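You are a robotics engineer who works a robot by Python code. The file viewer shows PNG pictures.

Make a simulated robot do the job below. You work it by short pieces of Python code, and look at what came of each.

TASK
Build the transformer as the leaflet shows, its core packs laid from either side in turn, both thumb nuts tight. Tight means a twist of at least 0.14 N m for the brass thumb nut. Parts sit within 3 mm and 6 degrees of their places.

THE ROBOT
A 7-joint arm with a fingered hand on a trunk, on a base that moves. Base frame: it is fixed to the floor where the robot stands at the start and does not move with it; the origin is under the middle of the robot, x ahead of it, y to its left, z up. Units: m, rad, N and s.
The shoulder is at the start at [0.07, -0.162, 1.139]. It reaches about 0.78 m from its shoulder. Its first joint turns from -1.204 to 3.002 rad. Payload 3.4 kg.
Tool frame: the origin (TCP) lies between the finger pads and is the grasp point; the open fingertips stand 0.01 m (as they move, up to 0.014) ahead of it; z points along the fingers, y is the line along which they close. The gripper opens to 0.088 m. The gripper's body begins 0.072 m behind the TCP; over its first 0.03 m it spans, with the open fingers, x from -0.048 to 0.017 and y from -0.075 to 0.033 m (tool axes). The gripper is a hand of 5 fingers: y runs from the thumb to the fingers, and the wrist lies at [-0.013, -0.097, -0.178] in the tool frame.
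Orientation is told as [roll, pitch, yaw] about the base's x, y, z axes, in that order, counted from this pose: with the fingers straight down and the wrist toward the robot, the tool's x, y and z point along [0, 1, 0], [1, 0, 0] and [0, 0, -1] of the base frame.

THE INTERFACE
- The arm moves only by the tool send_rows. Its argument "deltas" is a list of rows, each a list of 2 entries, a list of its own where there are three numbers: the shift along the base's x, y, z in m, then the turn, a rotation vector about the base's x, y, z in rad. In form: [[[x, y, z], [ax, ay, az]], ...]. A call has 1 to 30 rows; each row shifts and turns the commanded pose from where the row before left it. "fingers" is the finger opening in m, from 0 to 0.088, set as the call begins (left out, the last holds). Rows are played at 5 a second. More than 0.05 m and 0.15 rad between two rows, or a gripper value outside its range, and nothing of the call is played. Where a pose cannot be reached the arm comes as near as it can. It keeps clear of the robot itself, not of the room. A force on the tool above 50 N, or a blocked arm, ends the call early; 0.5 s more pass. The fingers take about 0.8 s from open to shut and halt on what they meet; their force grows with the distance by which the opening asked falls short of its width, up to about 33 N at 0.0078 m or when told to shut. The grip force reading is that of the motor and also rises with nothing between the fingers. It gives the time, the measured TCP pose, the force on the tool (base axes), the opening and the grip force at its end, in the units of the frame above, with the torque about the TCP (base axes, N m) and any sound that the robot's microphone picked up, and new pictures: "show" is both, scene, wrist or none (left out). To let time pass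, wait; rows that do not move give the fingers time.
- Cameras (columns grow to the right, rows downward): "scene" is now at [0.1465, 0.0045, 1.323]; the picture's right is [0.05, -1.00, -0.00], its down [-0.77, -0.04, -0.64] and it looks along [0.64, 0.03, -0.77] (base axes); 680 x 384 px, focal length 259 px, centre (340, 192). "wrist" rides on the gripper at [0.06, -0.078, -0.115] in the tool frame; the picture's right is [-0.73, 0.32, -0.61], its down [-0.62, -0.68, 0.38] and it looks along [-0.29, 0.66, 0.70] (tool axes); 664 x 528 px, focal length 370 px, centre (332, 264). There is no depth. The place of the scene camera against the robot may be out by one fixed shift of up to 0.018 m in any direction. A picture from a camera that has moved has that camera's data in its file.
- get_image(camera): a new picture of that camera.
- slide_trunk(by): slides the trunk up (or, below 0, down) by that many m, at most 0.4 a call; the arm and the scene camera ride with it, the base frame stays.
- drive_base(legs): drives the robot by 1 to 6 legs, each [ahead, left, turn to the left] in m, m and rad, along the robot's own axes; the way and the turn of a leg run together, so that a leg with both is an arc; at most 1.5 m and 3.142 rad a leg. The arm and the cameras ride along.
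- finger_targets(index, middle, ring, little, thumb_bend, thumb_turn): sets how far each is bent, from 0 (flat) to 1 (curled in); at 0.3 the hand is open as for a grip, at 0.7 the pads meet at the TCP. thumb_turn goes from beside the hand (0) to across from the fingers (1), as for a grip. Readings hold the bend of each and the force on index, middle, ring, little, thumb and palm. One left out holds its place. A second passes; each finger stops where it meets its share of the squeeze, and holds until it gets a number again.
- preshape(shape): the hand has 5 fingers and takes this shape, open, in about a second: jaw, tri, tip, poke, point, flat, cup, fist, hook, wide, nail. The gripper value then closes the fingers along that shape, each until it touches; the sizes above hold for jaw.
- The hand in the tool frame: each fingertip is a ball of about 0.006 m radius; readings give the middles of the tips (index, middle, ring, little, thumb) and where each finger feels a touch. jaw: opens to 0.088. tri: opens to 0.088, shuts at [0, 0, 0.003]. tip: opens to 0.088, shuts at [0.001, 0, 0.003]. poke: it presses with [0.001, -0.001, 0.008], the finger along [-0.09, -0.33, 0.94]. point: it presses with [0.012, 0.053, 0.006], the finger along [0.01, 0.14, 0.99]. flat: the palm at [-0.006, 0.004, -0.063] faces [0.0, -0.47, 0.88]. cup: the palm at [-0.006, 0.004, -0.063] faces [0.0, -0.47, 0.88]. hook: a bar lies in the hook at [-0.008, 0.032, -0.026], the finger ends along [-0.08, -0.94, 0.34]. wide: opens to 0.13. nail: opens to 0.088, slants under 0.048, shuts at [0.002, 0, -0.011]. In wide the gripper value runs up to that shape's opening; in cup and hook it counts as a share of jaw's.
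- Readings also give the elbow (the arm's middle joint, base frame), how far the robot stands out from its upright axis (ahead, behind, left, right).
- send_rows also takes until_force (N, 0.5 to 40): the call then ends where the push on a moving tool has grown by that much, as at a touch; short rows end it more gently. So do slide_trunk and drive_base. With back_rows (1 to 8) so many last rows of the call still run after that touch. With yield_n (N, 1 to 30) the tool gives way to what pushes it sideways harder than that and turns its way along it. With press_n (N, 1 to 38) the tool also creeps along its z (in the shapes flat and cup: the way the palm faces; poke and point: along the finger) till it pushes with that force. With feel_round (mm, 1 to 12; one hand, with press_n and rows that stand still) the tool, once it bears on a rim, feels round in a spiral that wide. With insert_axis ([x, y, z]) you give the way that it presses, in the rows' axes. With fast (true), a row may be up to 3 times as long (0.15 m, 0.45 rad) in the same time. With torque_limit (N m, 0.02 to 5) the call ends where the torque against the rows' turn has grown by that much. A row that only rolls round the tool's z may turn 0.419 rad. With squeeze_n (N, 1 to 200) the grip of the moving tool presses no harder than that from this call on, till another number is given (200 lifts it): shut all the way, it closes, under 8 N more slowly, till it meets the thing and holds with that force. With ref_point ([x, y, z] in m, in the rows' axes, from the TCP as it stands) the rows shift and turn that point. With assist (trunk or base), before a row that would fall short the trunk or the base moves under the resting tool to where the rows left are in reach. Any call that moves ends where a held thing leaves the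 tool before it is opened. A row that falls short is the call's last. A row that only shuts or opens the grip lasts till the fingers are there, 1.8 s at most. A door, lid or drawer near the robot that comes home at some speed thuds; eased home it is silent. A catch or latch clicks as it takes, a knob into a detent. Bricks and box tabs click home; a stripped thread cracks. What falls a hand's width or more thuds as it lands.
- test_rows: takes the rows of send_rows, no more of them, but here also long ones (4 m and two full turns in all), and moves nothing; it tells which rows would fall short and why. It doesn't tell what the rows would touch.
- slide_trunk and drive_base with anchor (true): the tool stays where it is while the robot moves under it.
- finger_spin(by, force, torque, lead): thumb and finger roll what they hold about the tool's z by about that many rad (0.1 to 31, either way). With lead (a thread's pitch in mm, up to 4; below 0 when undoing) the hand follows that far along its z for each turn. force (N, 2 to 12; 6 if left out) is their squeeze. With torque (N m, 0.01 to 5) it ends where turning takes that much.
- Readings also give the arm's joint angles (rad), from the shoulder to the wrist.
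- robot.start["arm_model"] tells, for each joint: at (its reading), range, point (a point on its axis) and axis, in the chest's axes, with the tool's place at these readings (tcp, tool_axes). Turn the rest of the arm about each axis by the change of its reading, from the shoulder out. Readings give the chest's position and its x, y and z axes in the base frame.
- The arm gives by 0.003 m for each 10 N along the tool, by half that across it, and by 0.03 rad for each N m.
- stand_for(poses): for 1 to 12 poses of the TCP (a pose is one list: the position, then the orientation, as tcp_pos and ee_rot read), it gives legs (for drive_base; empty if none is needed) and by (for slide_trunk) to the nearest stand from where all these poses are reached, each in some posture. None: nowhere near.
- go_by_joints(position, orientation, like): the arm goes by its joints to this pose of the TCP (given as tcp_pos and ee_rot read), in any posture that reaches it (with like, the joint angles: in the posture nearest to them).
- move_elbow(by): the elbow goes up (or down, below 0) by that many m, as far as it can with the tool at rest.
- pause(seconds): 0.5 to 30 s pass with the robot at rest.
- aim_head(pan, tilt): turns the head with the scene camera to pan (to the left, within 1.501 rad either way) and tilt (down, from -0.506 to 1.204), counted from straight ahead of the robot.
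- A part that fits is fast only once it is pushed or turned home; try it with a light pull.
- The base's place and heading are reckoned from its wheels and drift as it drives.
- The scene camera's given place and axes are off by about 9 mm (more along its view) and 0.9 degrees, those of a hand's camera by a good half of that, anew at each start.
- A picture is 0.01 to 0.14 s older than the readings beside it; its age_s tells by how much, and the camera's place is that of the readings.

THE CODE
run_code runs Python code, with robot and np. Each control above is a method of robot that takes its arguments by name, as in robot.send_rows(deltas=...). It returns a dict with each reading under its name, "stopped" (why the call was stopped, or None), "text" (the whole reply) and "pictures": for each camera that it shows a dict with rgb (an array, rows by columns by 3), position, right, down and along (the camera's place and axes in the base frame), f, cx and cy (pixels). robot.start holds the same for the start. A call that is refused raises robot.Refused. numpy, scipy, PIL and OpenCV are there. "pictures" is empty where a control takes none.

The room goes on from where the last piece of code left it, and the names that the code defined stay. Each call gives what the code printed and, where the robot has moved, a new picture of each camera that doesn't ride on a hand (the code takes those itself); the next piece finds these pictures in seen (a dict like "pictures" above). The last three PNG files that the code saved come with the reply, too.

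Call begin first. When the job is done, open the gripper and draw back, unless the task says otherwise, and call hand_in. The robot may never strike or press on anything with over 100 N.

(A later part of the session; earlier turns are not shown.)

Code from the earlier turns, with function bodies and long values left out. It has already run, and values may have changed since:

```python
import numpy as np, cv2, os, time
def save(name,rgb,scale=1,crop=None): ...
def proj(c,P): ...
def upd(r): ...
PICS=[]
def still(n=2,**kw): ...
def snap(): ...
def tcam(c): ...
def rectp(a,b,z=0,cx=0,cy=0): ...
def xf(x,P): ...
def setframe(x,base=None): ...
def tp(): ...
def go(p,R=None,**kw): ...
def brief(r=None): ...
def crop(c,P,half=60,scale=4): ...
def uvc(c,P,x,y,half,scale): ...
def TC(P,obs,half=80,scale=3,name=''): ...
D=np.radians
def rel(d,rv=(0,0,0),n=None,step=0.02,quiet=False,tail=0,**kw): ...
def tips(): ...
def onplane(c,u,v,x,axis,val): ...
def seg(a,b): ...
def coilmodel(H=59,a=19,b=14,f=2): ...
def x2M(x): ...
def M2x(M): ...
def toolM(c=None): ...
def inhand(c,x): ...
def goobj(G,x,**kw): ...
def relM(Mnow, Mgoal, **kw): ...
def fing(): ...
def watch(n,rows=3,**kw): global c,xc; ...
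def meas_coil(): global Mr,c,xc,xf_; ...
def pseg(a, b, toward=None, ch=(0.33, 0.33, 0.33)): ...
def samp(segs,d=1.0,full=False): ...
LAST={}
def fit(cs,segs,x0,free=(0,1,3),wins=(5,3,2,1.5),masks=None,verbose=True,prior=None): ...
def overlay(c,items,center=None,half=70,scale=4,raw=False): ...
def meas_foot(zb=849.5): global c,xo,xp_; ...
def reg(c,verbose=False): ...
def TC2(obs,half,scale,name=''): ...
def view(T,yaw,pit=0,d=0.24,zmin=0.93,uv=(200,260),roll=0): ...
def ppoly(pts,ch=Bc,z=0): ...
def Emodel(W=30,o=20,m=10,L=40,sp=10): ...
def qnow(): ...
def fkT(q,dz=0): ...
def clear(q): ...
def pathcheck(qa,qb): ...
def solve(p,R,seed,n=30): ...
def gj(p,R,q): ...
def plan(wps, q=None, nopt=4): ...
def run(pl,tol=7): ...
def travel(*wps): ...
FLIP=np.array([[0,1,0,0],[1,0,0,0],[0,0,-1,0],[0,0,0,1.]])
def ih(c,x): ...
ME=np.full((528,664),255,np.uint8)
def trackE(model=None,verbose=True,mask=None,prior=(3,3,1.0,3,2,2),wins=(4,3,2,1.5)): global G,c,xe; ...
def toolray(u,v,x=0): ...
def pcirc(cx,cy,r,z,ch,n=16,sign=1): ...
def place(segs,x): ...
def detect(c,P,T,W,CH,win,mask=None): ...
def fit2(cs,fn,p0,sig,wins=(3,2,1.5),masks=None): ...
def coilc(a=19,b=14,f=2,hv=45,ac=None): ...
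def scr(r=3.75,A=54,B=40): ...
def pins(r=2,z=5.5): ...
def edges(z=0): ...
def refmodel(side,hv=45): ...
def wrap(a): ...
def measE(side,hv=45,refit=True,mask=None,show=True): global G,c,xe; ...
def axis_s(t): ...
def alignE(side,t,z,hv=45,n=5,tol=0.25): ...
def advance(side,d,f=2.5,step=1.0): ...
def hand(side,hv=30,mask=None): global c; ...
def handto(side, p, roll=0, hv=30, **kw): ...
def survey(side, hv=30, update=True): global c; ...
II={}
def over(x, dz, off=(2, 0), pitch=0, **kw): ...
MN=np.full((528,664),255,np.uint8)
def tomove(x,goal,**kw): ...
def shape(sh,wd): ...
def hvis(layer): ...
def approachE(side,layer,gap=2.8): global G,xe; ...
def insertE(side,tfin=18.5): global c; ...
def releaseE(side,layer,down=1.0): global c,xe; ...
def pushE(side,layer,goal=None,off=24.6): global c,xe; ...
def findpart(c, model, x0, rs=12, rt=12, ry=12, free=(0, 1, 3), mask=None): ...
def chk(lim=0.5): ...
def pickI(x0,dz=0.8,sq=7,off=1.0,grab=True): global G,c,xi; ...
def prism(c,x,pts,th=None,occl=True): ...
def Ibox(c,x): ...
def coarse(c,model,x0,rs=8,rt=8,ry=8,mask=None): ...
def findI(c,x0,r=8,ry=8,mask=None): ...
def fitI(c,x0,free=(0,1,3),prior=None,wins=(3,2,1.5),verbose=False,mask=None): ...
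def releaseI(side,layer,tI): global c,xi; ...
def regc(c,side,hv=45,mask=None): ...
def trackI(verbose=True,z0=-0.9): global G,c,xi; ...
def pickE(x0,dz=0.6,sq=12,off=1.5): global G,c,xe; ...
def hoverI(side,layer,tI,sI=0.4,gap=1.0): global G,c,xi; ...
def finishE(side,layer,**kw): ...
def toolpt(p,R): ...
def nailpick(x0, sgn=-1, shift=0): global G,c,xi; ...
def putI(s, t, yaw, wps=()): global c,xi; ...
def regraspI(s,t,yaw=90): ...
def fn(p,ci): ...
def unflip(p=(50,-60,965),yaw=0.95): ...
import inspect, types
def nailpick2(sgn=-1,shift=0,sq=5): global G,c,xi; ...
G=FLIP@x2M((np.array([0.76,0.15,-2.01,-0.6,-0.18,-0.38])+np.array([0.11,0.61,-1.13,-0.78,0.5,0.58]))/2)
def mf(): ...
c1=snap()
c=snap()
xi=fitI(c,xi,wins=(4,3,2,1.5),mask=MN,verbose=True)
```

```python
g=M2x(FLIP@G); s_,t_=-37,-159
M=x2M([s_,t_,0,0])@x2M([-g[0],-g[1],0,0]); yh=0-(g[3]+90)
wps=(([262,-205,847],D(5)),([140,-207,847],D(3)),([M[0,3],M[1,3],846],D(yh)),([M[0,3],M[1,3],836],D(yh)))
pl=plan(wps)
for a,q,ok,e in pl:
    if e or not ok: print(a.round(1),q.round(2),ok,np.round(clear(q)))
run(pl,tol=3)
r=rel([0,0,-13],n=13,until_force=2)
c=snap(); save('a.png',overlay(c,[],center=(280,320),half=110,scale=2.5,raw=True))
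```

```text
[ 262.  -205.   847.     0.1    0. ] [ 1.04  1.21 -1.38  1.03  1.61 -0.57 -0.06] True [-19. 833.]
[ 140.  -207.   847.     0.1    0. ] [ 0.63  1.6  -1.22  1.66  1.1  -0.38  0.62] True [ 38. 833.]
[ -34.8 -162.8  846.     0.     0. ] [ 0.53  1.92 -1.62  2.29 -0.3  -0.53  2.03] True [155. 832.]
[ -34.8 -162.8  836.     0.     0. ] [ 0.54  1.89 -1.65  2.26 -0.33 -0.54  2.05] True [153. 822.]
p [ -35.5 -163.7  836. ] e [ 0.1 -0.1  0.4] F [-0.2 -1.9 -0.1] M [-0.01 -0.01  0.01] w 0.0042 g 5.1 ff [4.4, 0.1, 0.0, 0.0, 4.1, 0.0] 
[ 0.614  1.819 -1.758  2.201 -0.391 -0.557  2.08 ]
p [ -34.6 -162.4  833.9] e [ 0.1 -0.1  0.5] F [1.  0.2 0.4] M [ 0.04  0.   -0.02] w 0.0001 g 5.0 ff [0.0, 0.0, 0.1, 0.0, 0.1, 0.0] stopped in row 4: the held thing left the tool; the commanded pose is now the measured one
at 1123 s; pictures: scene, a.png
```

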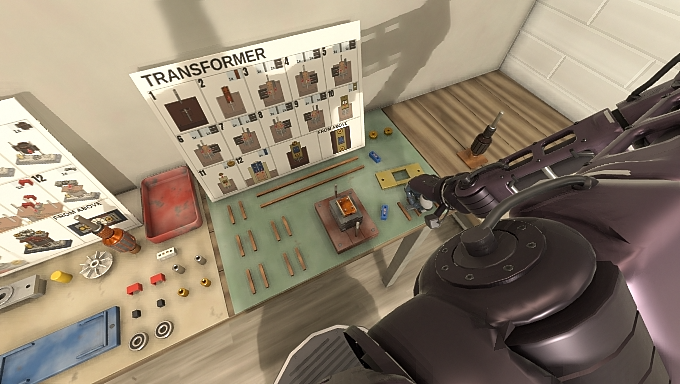

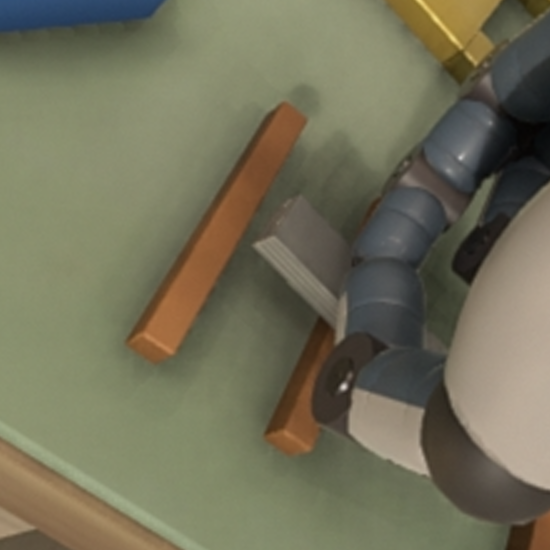

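```python
rel([0,0,12],n=4,quiet=True); rel([0,0,45],tail=2)
c=snap(); save('a.png',c['rgb'],1.5); print(c['i'], qnow())
```

```text
p [ -35.7 -162.   891.2] e [ 0.1 -0.1  0.5] F [-0.5 -0.6  0.9] M [-0.03  0.01  0.04] w 0.0001 g 4.8 ff [0.0, 0.1, 0.0, 0.0, 0.0, 0.0] 
331 [ 0.553  1.986 -1.595  2.328 -0.215 -0.494  1.955]
at 1125 s; pictures: scene, a.png
```

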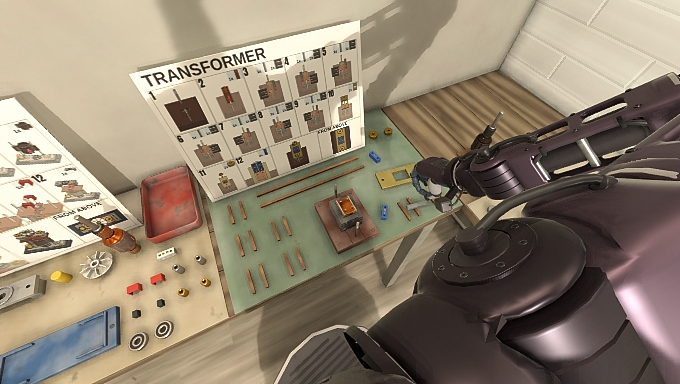

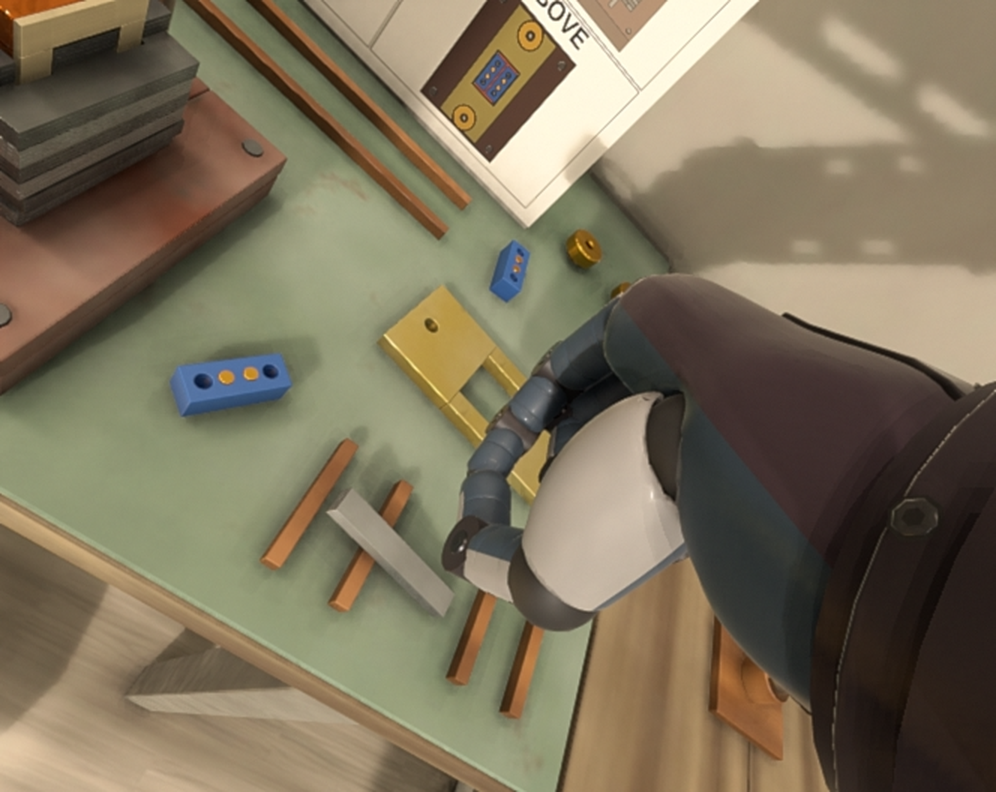

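```python
for nm,(u,v) in dict(L0=(349,443),L1=(271,560),R0=(404,485),R1=(339,602),S1=(457,679),T1=(510,711)).items():
    print(nm,onplane(c,u/1.5,v/1.5,[0,0,0,0],2,831.3).round(1))
xi=fitI(c,[-36,-177,836.5,-92,0,11],range(6),(5,5,1,5,1,3),wins=(8,6,4,3,2,1.5),mask=MN,verbose=True); save('o.png',overlay(c,[(Ibox(c,xi),xi)],half=80,scale=5))
```

```text
L0 [ -12.  -136.   831.3]
L1 [ -62.  -136.2  831.3]
R0 [ -12.3 -162.9  831.3]
R1 [ -61.6 -162.6  831.3]
S1 [ -62.2 -215.2  831.3]
T1 [ -61.7 -241.4  831.3]
fit [ -38.63 -172.45  836.02  -95.39    0.79   10.29] med 0.14 inl 1.06
at 1125 s; pictures: o.png
```

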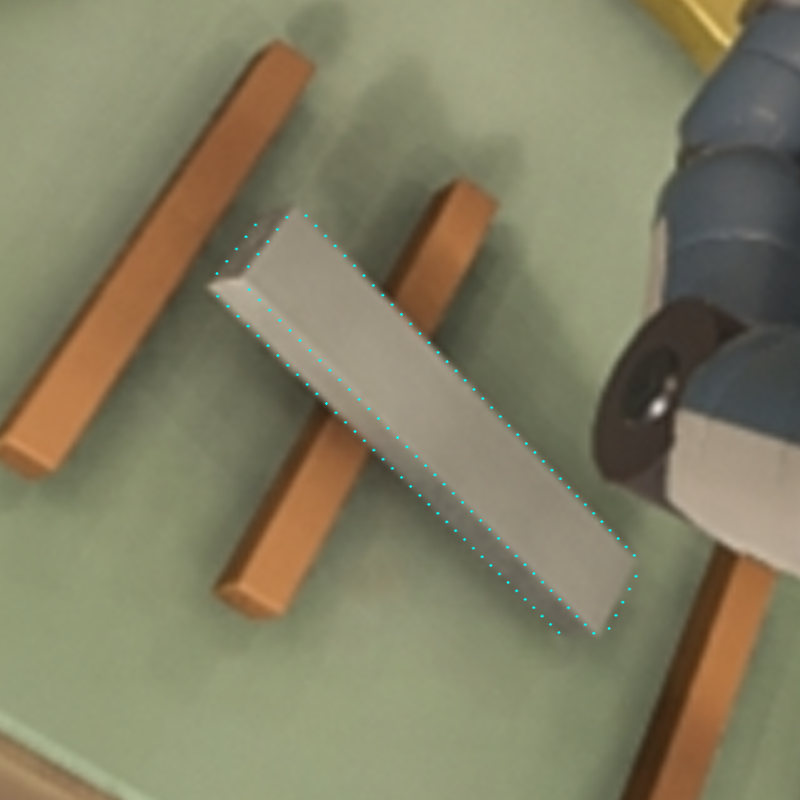

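```python
XT=xi.copy()
rel([0,0,30],tail=1,quiet=True)
r=upd(robot.slide_trunk(by=0.19,anchor=True)); brief(); print(r['joint angles'],r['chest position'])
shape('tip',0.024)
travel(([XT[0]+2,XT[1]-1,880],D(-5.4)),([XT[0]+2,XT[1]-1,856],D(-5.4)))
still(); c=snap(); xi=fitI(c,XT,(0,1,3),wins=(5,4,3,2,1.5),verbose=True); save('o.png',overlay(c,[(Ibox(c,xi),xi)],half=100,scale=4)); fing()
```

```text
p [ -34.7 -162.3  922.2] e [-0.  -0.1  0.5] F [-0.1  0.  -0.2] M [-0.01  0.03  0.03] w 0.0001 g 5.2 ff [0.1, 0.0, 0.0, 0.1, 0.0, 0.1] 
[0.606, 1.487, -1.944, 1.881, -0.663, -0.667, 2.403] [0.037, 0.22, 1.3949]
p [ -36.4 -173.5  856. ] e [ 0.   0.2 -5.1] F [-0.1  0.8  0.4] M [0.01 0.03 0.  ] w 0.024 g 0.1 ff [0.0, 0.0, 0.0, 0.0, 0.0, 0.0] 
[-0.086  1.274 -1.199  1.604 -0.674 -0.595  2.384]
fit [ -37.89 -172.18  836.02  -96.      0.79   10.29] med 0.21 inl 0.57
tips [[-0.1, 17.9, 3.3], [-6.9, -3.4, -40.6], [0.4, -17.3, 3.0]] touch [] bend [0.59, 0.93, 0.95, 0.96, 0.6, 1.0]
at 1135 s; pictures: scene, o.png
```

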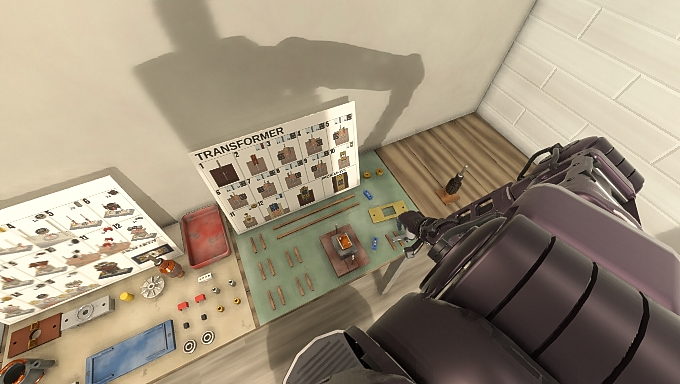

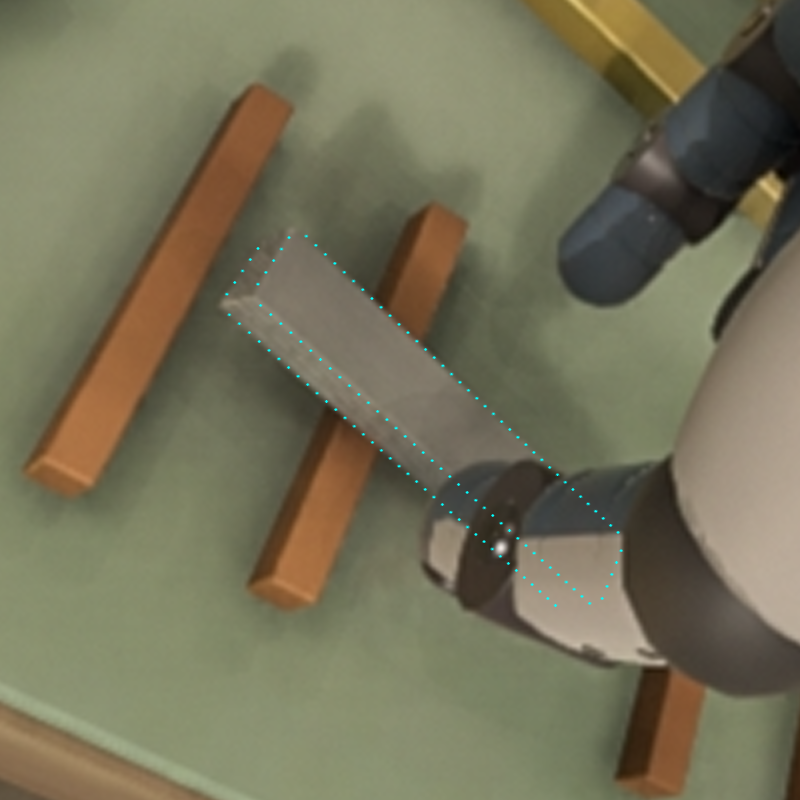

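```python
goal=x2M([xi[0]+0.5,xi[1]-0.8,836.2,xi[3]+90])@FLIP
r=relM(toolM(c),goal,until_force=2.5,step=0.002,tail=2)
c=snap(); xi=fitI(c,xi,(0,1,3),wins=(4,3,2,1.5),verbose=True); print(ih(c,xi)); a=overlay(c,[(Ibox(c,xi),xi)],half=100,scale=3); save('o.png',a)
```

```text
p [ -38.6 -173.8  836. ] e [ 0.2  0.1 -6.1] F [ 0.5 -0.1  0.9] M [ 0.01 -0.01  0.03] w 0.0247 g 0.1 ff [0.0, 0.0, 0.0, 0.0, 0.6, 0.0] 
fit [ -38.76 -172.77  836.02  -95.97    0.79   10.29] med 0.2 inl 0.63
[ -1.16   0.44  -0.62 -89.87   0.89  10.14]
at 1138 s; pictures: scene, o.png
```

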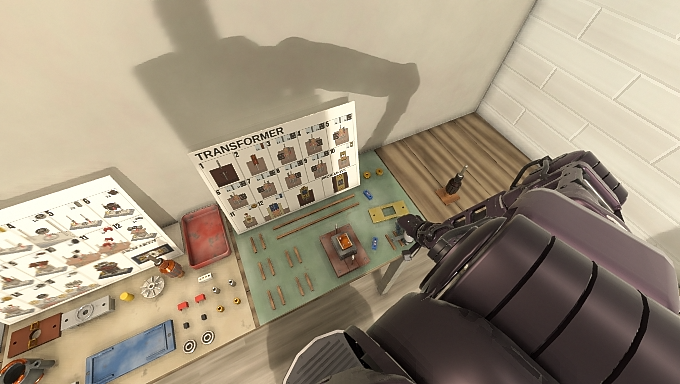

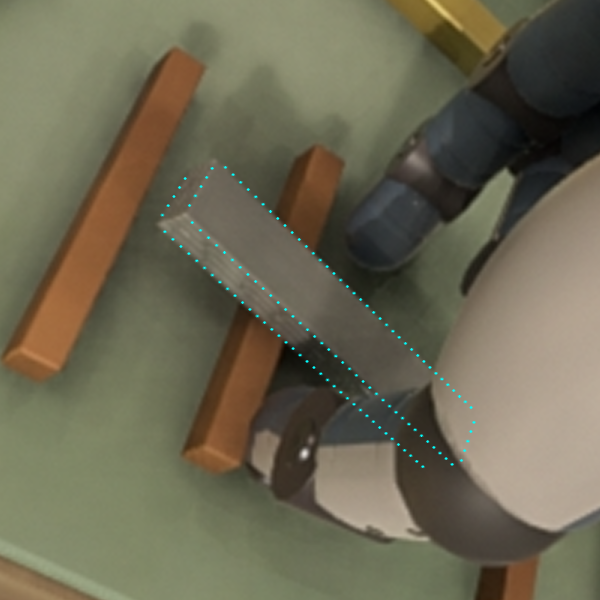

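```python
rel([0,-0.8,0.4],n=1,tail=2)
still(1,fingers=0.0,squeeze_n=6); still(3); brief(); fing()
rel([0,0,9],n=3,tail=2); fing()
c=snap(); G=FLIP@x2M([-1.5,1.2,-0.9,-90,0.9,10]); xi=fitI(c,M2x(toolM(c)@G),range(6),(3,3,0.7,3,4,4),wins=(7,5,3,2,1.5),verbose=True); G=inhand(c,xi); print(ih(c,xi))
save('o.png',overlay(c,[(Ibox(c,xi),xi)],half=100,scale=3))
```

```text
p [ -38.4 -173.6  837.1] e [ 0.2  0.1 -6.1] F [-0.2  0.   0.6] M [-0.01  0.02  0.02] w 0.0251 g 0.1 ff [0.1, 0.0, 0.1, 0.0, 0.1, 0.1] 
p [ -38.4 -173.6  837. ] e [ 0.2  0.1 -6.1] F [0.7 0.1 0.5] M [-0.02 -0.04  0.  ] w 0.0065 g 6.4 ff [5.4, 0.0, 0.1, 0.1, 5.4, 0.1] 
tips [[0.5, 8.8, 3.4], [-7.0, -1.4, -48.9], [0.3, -9.4, 2.2]] touch [[1.7, 4.8, 2.8], None, None, None, [0.5, -4.8, 3.7]] bend [0.67, 1.0, 1.0, 1.0, 0.67, 1.0]
p [ -37.7 -173.7  845. ] e [ 0.2  0.1 -6.1] F [ 0.7 -0.1 -0.6] M [ 0.01 -0.02  0.03] w 0.0065 g 6.1 ff [5.4, 0.1, 0.0, 0.1, 5.4, 0.0] 
tips [[0.5, 8.8, 3.4], [-7.0, -1.4, -48.9], [0.3, -9.4, 2.2]] touch [[0.7, 5.4, 3.0], None, None, None, [0.5, -5.0, 3.3]] bend [0.67, 1.0, 1.0, 1.0, 0.67, 1.0]
fit [ -37.4  -171.95  844.96  -95.61   -4.48    9.  ] med 0.1 inl 0.81
[  0.19   1.56  -1.03 -89.54  -4.36   8.88]
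at 1142 s; pictures: scene, o.png
```

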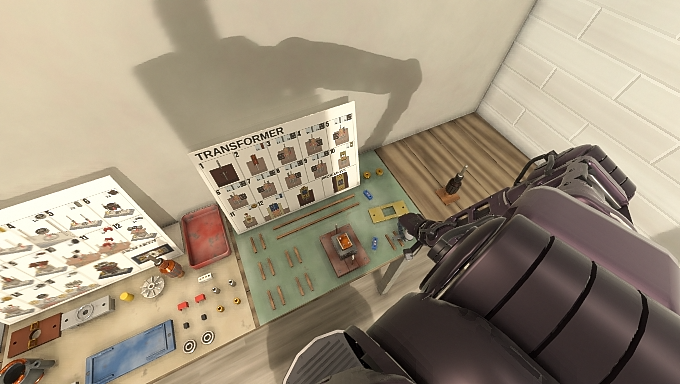

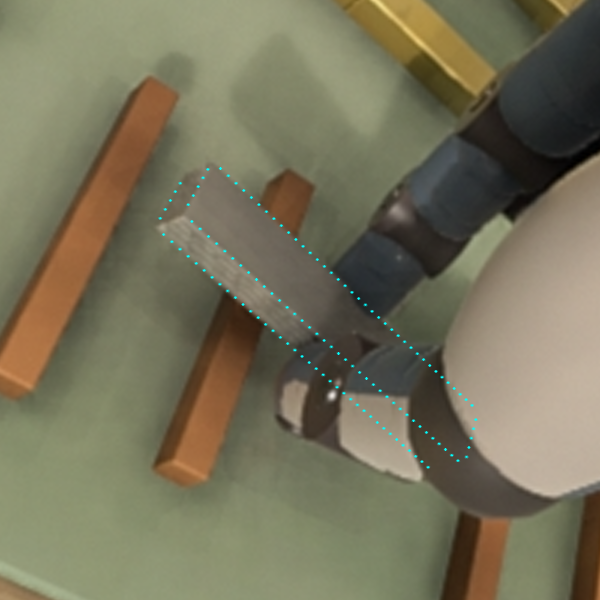

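```python
rel([0,0,30],quiet=True)
wps=(([-30,-150,935],0),([0,-60,950],0),([40,100,950],0),([49,137.5,875],0),([49,137.5,850],0))
pl=plan(wps)
for a,q,ok,e in pl:
    if e or not ok: print(a.round(1),q.round(2),ok,np.round(clear(q)))
run(pl); still()
c=snap(); xi=fitI(c,M2x(toolM(c)@G),range(6),(2,2,0.7,3,4,5),wins=(6,4,3,2,1.5),verbose=True); G=inhand(c,xi); print(ih(c,xi))
save('o.png',overlay(c,[(Ibox(c,xi),xi)],half=100,scale=3))
```

```text
[ -30. -150.  935.    0.    0.] [-0.13  1.5  -1.12  1.94 -0.55 -0.65  2.23] True [173. 921.]
[  0. -60. 950.   0.   0.] [-0.11  1.33 -0.91  2.11 -0.15 -0.87  1.73] True [148. 936.]
[ 40. 100. 950.   0.   0.] [-0.23  0.2  -0.17  2.06 -0.15 -1.23  0.51] True [109. 936.]
[ 49.  137.5 875.    0.    0. ] [-0.14  0.17 -0.31  1.72 -0.28 -1.01  0.7 ] True [ 82. 861.]
[ 49.  137.5 850.    0.    0. ] [-0.1   0.23 -0.4   1.61 -0.3  -0.94  0.83] True [ 75. 836.]
p [ 49.  137.5 850.6] e [0.1 0.2 0. ] F [-0.3  0.  -0.8] M [ 0.03 -0.01 -0.01] w 0.0064 g 6.2 ff [5.3, 0.0, 0.0, 0.0, 5.2, 0.1] 
[-0.089  0.253 -0.431  1.614 -0.286 -0.956  0.862]
fit [ 49.7  140.06 849.8  -88.92  -1.24   8.06] med 0.08 inl 0.83
[  0.33   1.95  -1.12 -88.95  -1.06   7.87]
at 1150 s; pictures: scene, o.png
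```

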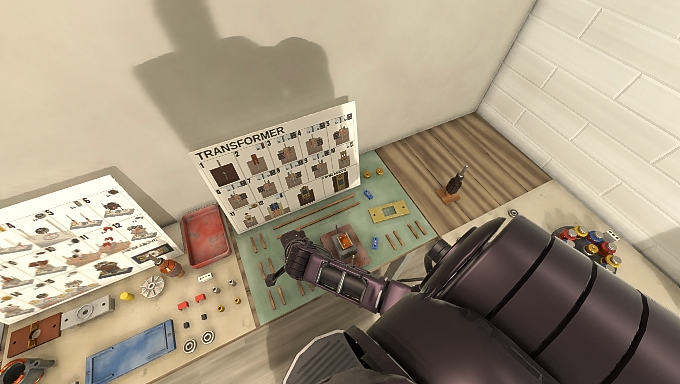

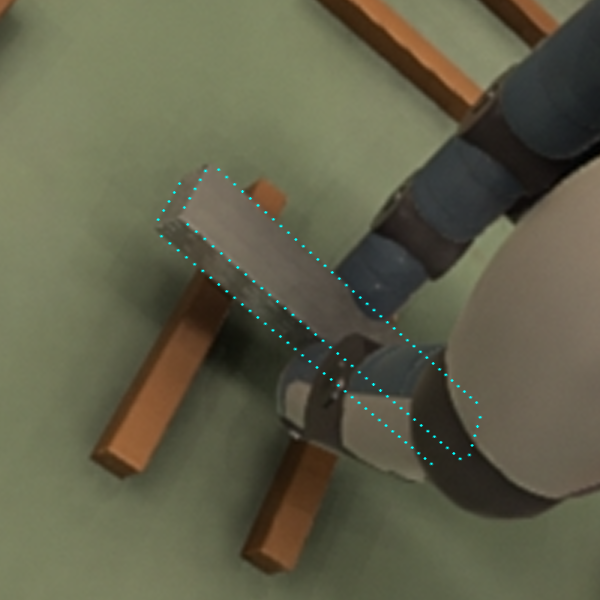

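```python
r=rel([0,0,-12.2],n=12,until_force=2,tail=1)
still(4,fingers=0.022); rel([0,0,10],n=3,quiet=True); rel([0,0,35],quiet=True)
shape('tip',0.07)
wps=(([49,139,885],D(90)),([49,140,860],D(90)))
pl=plan(wps)
for a,q,ok,e in pl:
    if e or not ok: print(a.round(1),q.round(2),ok,np.round(clear(q)))
run(pl)
still(); c=snap(); xi=findI(c,[49,139,837.3,90]); save('o.png',overlay(c,[(Ibox(c,xi),xi)],half=100,scale=3))
```

```text
p [ 49.1 137.8 838.6] e [0.1 0.2 0. ] F [-0.2  0.2  0.1] M [-0.   -0.01  0.  ] w 0.0065 g 6.1 ff [5.6, 0.0, 0.0, 0.0, 5.8, 0.0] 
[ 49.  139.  885.    1.6   0. ] [ 0.7   0.81 -1.48  1.45  1.65 -0.51 -1.04] True [104. 871.]
[ 49.  140.  860.    1.6   0. ] [ 0.66  0.75 -1.45  1.34  1.72 -0.51 -1.17] True [ 97. 846.]
p [ 49.8 140.1 859.8] e [ 0.1 -0.1 90.1] F [ 0.8  0.2 -0.9] M [-0.02  0.01  0.01] w 0.068 g 0.0 ff [0.0, 0.1, 0.0, 0.1, 0.0, 0.1] 
[ 0.644  0.747 -1.426  1.335  1.71  -0.522 -1.171]
score 14.3 fit [ 50.36 140.25 837.3   91.42   0.     0.  ] med 0.12 inl 0.88
at 1166 s; pictures: scene, o.png
```

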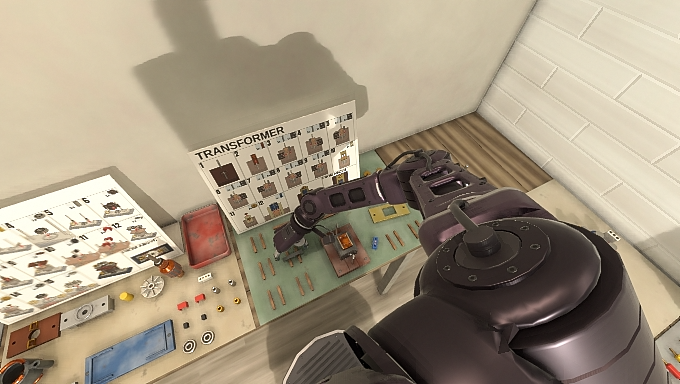

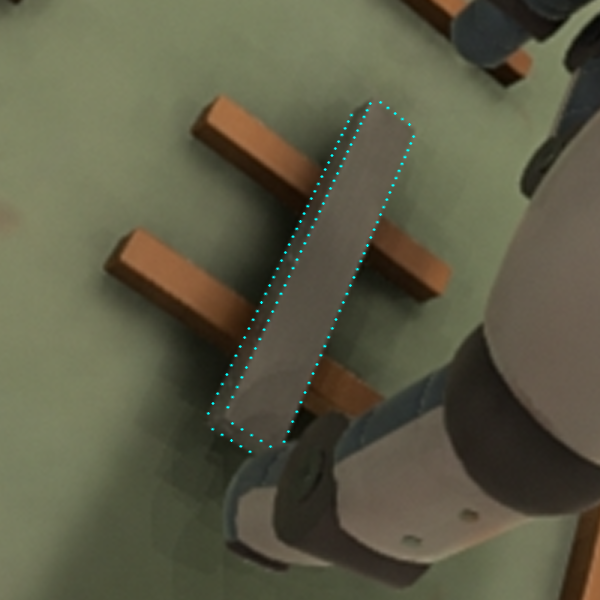

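```python
still(3,fingers=0.072); pickI(xi[:4])
```

```text
score 14.1 fit [ 50.37 140.32 837.3   91.43   0.     0.  ] med 0.1 inl 0.87
p [ 51.4 140.2 838.5] e [-0.3 -0.1 91.7] F [ 0.3 -0.2 -0.3] M [-0.03  0.01 -0.01] w 0.0699 g 0.1 ff [0.0, 0.0, 0.1, 0.0, 0.0, 0.0] 
[-0.55  0.32 -1.42 -0.2   0.31  0.07] 1.01
[-0.37  0.14 -0.62 -0.22 -0.01 -0.35] 1.02
p [ 50.  140.3 837.8] e [ 0.   0.3 91.8] F [-0.3 -1.   0.2] M [ 0.03 -0.02 -0.01] w 0.0564 g 7.5 ff [6.5, 0.0, 0.1, 0.0, 6.5, 0.0] 
tips [[0.5, 32.9, 3.0], [-7.4, -3.0, -48.5], [-0.5, -34.8, 3.0]] touch [[0.5, 30.4, 3.2], None, None, None, [0.7, -30.2, 3.3]] bend [0.45, 1.0, 1.0, 1.0, 0.43, 1.0]
1174.1 abs [ 50.  140.1 843.3  91.6  -0.2   0.3] in hand [-1.63  0.39 -0.9  -0.1  -0.23  0.  ] 0.92
1175.0 abs [ 49.3 139.2 858.4  91.6   0.2   0.3] in hand [-1.64  0.39 -0.9  -0.13  0.14 -0.  ] 1.04
at 1175 s; pictures: scene, o.png
```

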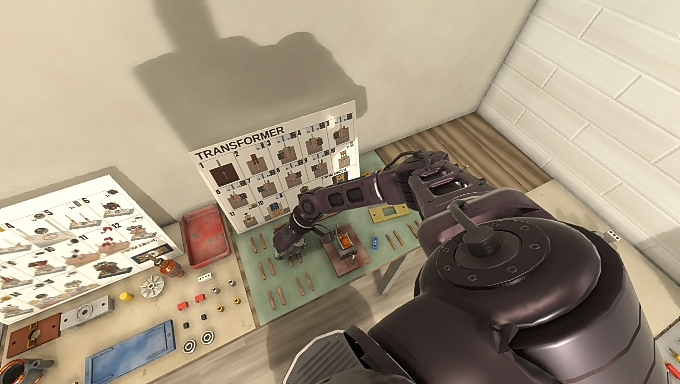

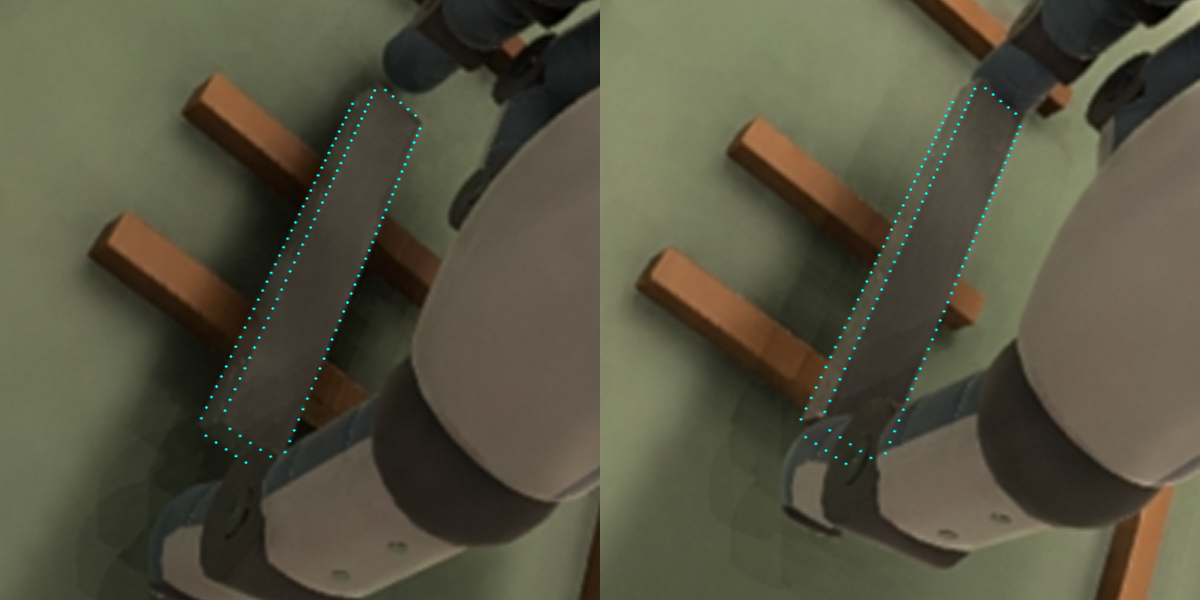

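```python
Z0=-0.65
wps=(([45,135,930],D(90)),([30,110,950],0.5),([20,60,950],0),([2,-42,945],0),([2,-42,908],0))
pl=plan(wps)
for a,q,ok,e in pl:
    if e or not ok: print(a.round(1),q.round(2),ok,np.round(clear(q)))
run(pl)
ok=hoverI('R',7,-20.4); print(ok)
```

```text
[ 45.  135.  930.    1.6   0. ] [ 0.8   0.91 -1.53  1.65  1.55 -0.53 -0.84] True [119. 916.]
[ 30.  110.  950.    0.5   0. ] [ 0.58  1.01 -1.46  2.07  0.07 -0.91  1.27] True [126. 936.]
[ 20.  60. 950.   0.   0.] [-0.12  0.81 -0.62  2.14 -0.06 -1.23  1.19] True [129. 936.]
[  2. -42. 945.   0.   0.] [-0.23  1.22 -0.72  2.12 -0.1  -0.92  1.58] True [145. 931.]
[  2. -42. 908.   0.   0.] [-0.22  1.12 -0.74  1.98 -0.16 -0.85  1.56] True [135. 894.]
p [  1.8 -41.5 907. ] e [ 0.1 -0.2  0.1] F [-0.6  0.7  0. ] M [ 0.02 -0.    0.  ] w 0.0558 g 7.2 ff [6.3, 0.1, 0.0, 0.0, 6.4, 0.0] 
[-0.225  1.114 -0.735  1.976 -0.161 -0.843  1.552]
1185.3 abs [ -0.2 -41.4 907.3  -0.3  -1.4  -0.2] in hand [-2.16  0.79 -0.65 -0.45 -1.5  -0.  ] 1.01
p [ -0.  -22.8 895. ] e [ 0.1 -0.2  0.1] F [ 0.3  0.6 -1.3] M [ 0.01 -0.02 -0.01] w 0.0558 g 6.7 ff [6.4, 0.0, 0.0, 0.0, 6.4, 0.0] 
[ -0.98 -21.89 895.05  -0.28  -1.37  -0.16] [0.14 1.05] 0.0558
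[ -1.44 -19.99 891.05   0.24  -1.29  -0.06] [0.13 1.04] 0.0558
True
at 1189 s; pictures: scene, a.png
```

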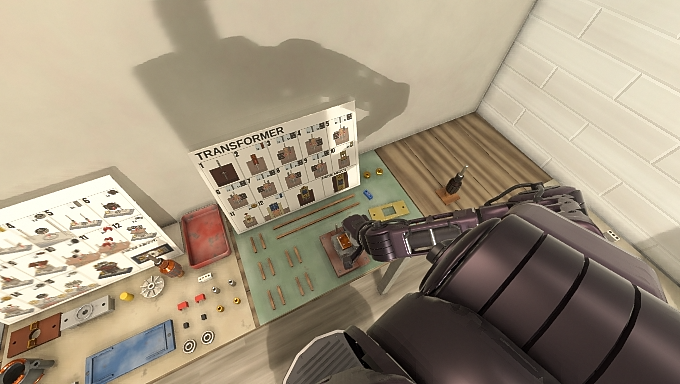

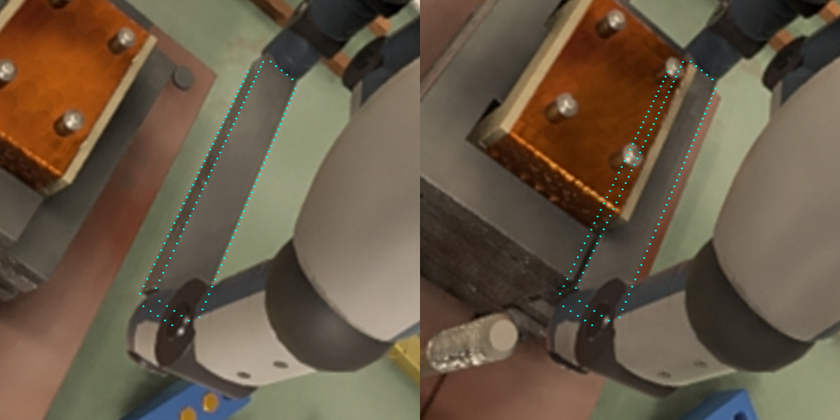

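```python
releaseI('R',7,-20.2); print(c['i'])
```

```text
p [  0.3 -20.1 892.1] e [ 0.2 -0.1  0.6] F [-0.  -0.8 -0.5] M [-0.02 -0.03 -0.02] w 0.0666 g 0.1 ff [0.0, 0.0, 0.1, 0.1, 0.0, 0.0] 
pic [ 0.87  0.38 -0.08 -0.03] coil [ 0.63 -0.74  0.09] 0.12
fit [ -0.22 -20.4  890.5    0.15   0.     0.  ] med 0.07 inl 1.0
346
at 1192 s; pictures: scene, o.png
```

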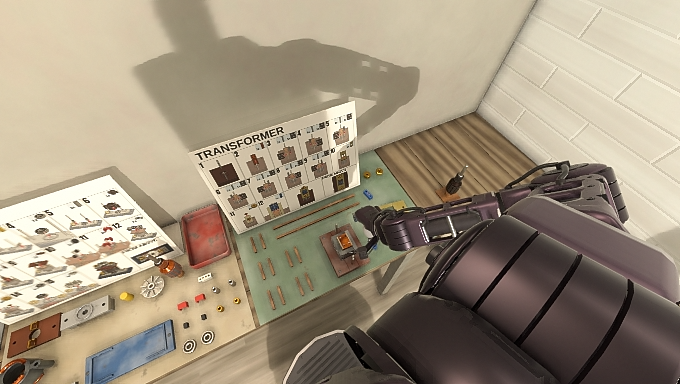

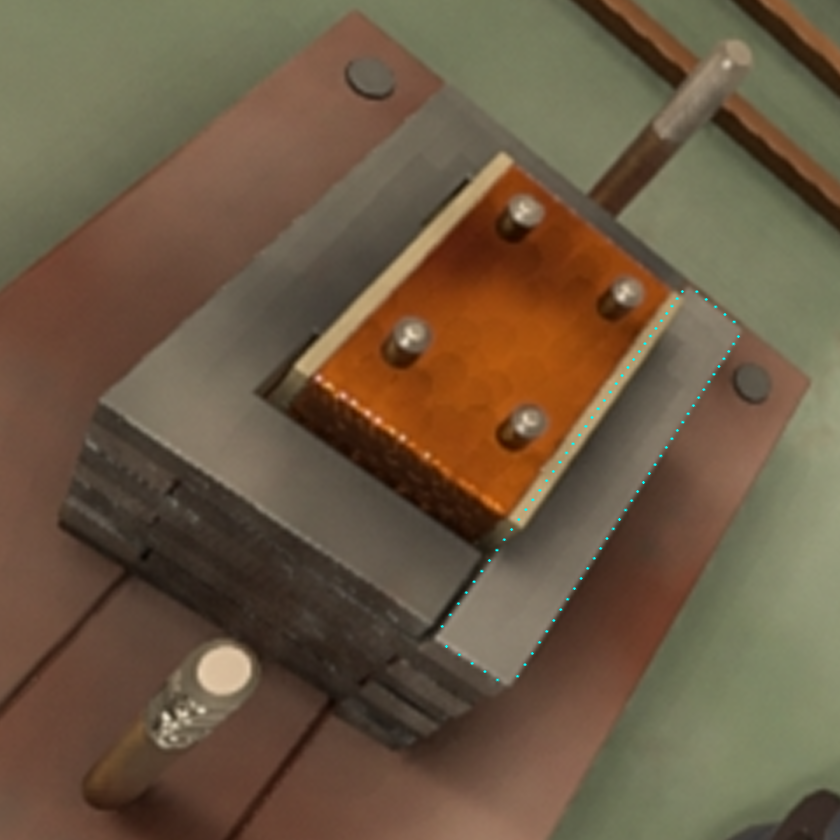

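```python
shape('tri',0.066)
ids=[]
for wp in (([10,-100,940],0),([60,-250,900],D(-9)),([75,-225,875],D(-50)),([50,-187,870],D(-9))):
    pl=plan((wp,)); print(pl[-1][1].round(2),pl[-1][2],np.round(clear(pl[-1][1])))
    run(pl); still(); c=snap(); ids.append(c['i'])
print(ids)
save('a.png',np.vstack([np.hstack([PICS[ids[0]]['rgb'],PICS[ids[1]]['rgb']]),np.hstack([PICS[ids[2]]['rgb'],PICS[ids[3]]['rgb']])]))
```

```text
[-0.07  1.39 -0.98  1.99 -0.2  -0.72  1.83] True [136. 926.]
p [  10.1 -101.3  940.8] e [ 0.2 -0.2  0.1] F [0.1 0.5 0.5] M [0. 0. 0.] w 0.0669 g 0.1 ff [0.1, 0.1, 0.0, 0.0, 0.1, 0.0] 
[-0.161  1.388 -0.876  1.997 -0.192 -0.707  1.812]
[-0.14  1.31 -0.81  1.37 -0.16 -0.22  1.89] True [129. 886.]
p [  59.6 -249.5  901.2] e [ 0.3 -0.1 -9. ] F [1.2 0.8 0.1] M [-0.06 -0.01 -0.02] w 0.0669 g 0.1 ff [0.0, 0.1, 0.0, 0.1, 0.0, 0.0] 
[-0.147  1.307 -0.791  1.361 -0.166 -0.22   1.881]
[ 0.32  1.17 -1.22  1.39  0.26 -0.84  2.13] True [127. 861.]
p [  74.7 -224.5  875. ] e [  0.2  -0.2 -50.1] F [-1.1  0.4 -0.4] M [0.01 0.02 0.  ] w 0.0669 g 0.1 ff [0.0, 0.0, 0.0, 0.0, 0.0, 0.0] 
[ 0.237  1.162 -1.108  1.401  0.244 -0.855  2.089]
[-0.05  1.22 -0.92  1.47 -0.2  -0.42  1.88] True [ 89. 856.]
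p [  50.6 -187.4  870.8] e [ 0.1  0.1 -9. ] F [0.7 0.8 0.4] M [ 0.    0.03 -0.01] w 0.0669 g 0.1 ff [0.0, 0.0, 0.0, 0.1, 0.0, 0.0] 
[-0.054  1.215 -0.906  1.468 -0.182 -0.415  1.861]
[347, 348, 349, 350]
at 1205 s; pictures: scene, a.png
```

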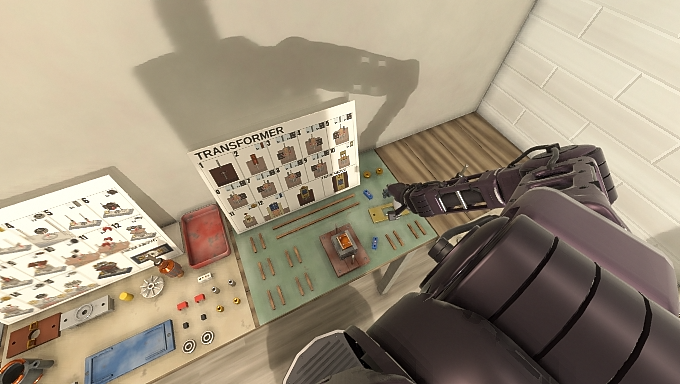

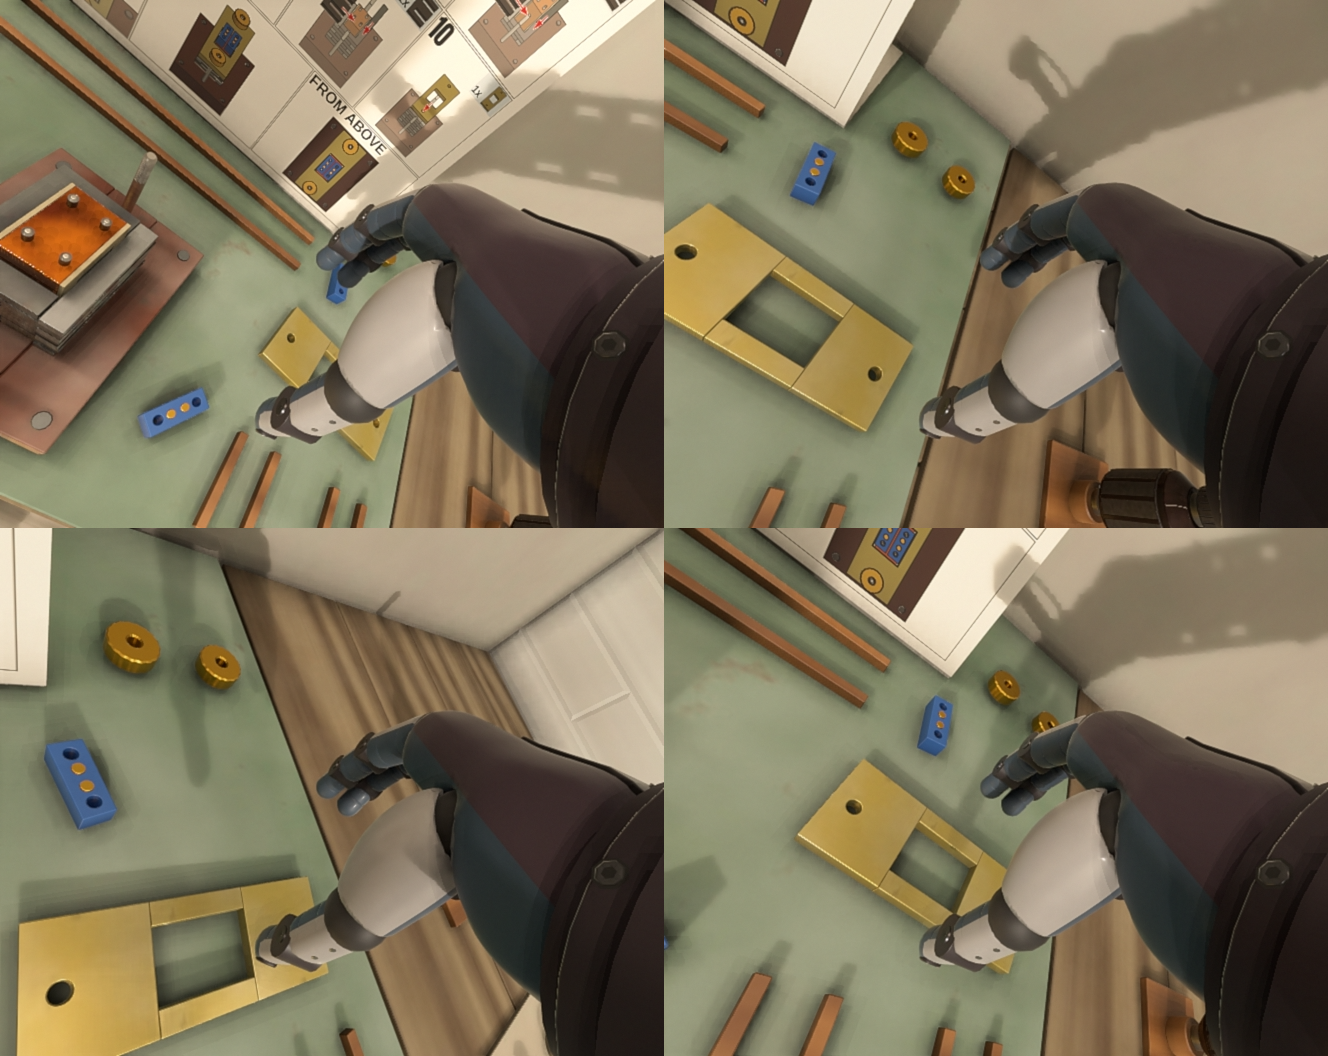

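```python
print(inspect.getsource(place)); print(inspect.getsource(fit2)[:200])
for nm,i,(u,v) in (('h1',348,(22,252)),('h2',348,(211,373)),('c1',348,(45,204)),('c2',348,(248,346)),('c3',348,(203,429)),('w1',348,(110,267)),('w2',348,(177,315)),('w3',348,(141,367)),('w4',348,(62,318))):
    print(nm,onplane(PICS[i],u,v,[0,0,0,0],2,831).round(1))
def plate_model(c,x,P):
    Lh,Wh,a,b,hx,hr,th=P
    x=np.r_[x,[0]*(6-len(x))]
    out=prism(c,x,[(-Lh,-Wh),(Lh,-Wh),(Lh,Wh),(-Lh,Wh)],th)+prism(c,x,[(-a,-b),(-a,b),(a,b),(a,-b)],th)
    for sx in(-1,1): out+=pcirc(sx*hx,0,hr,0,(0.5,0.5,0),12,-1)
    return out
cs=[PICS[i] for i in (348,349,350)]
P0=[60,24,20,15.5,50,3.7,7]; x0=[53,-187,831.2,80.7]
save('a.png',np.hstack([overlay(c,[(plate_model(c,x0,P0),x0)],half=(150,130),scale=2) for c in cs]))
```

```text
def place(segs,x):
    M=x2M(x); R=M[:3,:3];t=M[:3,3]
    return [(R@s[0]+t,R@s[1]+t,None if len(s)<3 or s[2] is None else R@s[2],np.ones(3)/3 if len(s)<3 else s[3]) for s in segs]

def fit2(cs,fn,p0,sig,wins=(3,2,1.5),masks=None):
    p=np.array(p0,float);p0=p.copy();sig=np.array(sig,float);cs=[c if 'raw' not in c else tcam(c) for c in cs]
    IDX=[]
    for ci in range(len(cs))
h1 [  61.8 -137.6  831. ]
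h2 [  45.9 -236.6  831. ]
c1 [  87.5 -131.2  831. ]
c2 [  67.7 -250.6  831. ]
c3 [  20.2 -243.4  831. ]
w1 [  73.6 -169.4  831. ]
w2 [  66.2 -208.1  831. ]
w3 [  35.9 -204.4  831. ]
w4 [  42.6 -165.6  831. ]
at 1205 s; pictures: a.png
```

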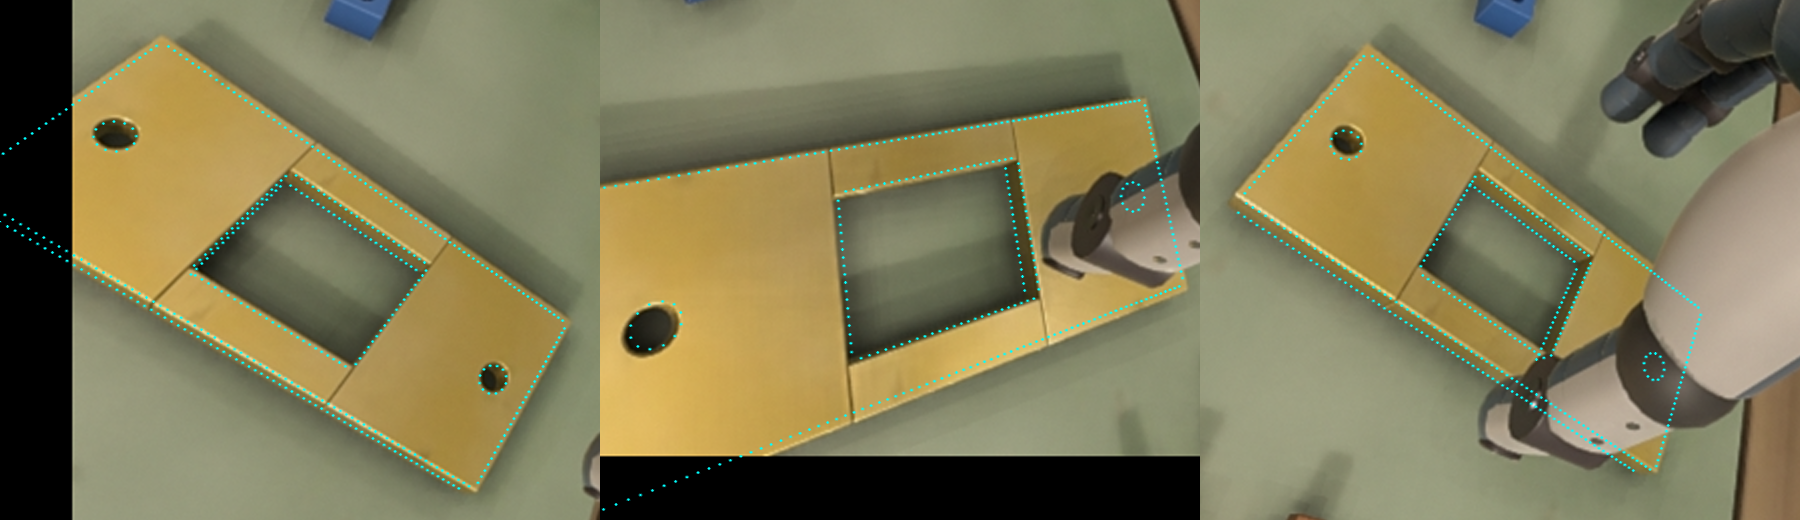

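```python
def fnp(p,ci):
    P=[p[0],p[1],p[2],p[3],50,p[4],p[5]]; x=[p[6]+p[10+3*ci],p[7]+p[11+3*ci],p[8]+p[12+3*ci],p[9]]
    return place(plate_model(cs[ci],x0,P),x)
pp=fit2(cs,fnp,[60.5,24.3,20,15.5,3.7,8,53.8,-187,832,80.8]+[0]*9,[2,2,2,2,1,2,3,3,2,2]+[0.5]*9,wins=(4,3,2,1.5),masks=[ME]*3)
print(pp.round(2),LAST['med'],LAST['sd'].round(2))
PP=[pp[0],pp[1],pp[2],pp[3],50,pp[4],pp[5]]
save('a.png',np.hstack([overlay(c,[(fnp(pp,i),[0,0,0,0])],center=proj(tcam(c),np.array([53,-180,831])/1000),half=(110,110),scale=2.8) for i,c in enumerate(cs)]))
```

```text
[  60.84   24.95   20.39   15.19    3.83    6.94   53.25 -186.54  831.84   80.73    0.11   -0.36   -0.09   -0.72    0.41    0.15    0.59   -0.04
   -0.06] 0.10794431870259809 [0.08 0.04 0.04 0.03 0.05 0.08 0.29 0.29 0.37 0.02 0.29 0.29 0.3  0.3  0.29 0.3  0.29 0.29 0.3 ]
at 1205 s; pictures: a.png
```

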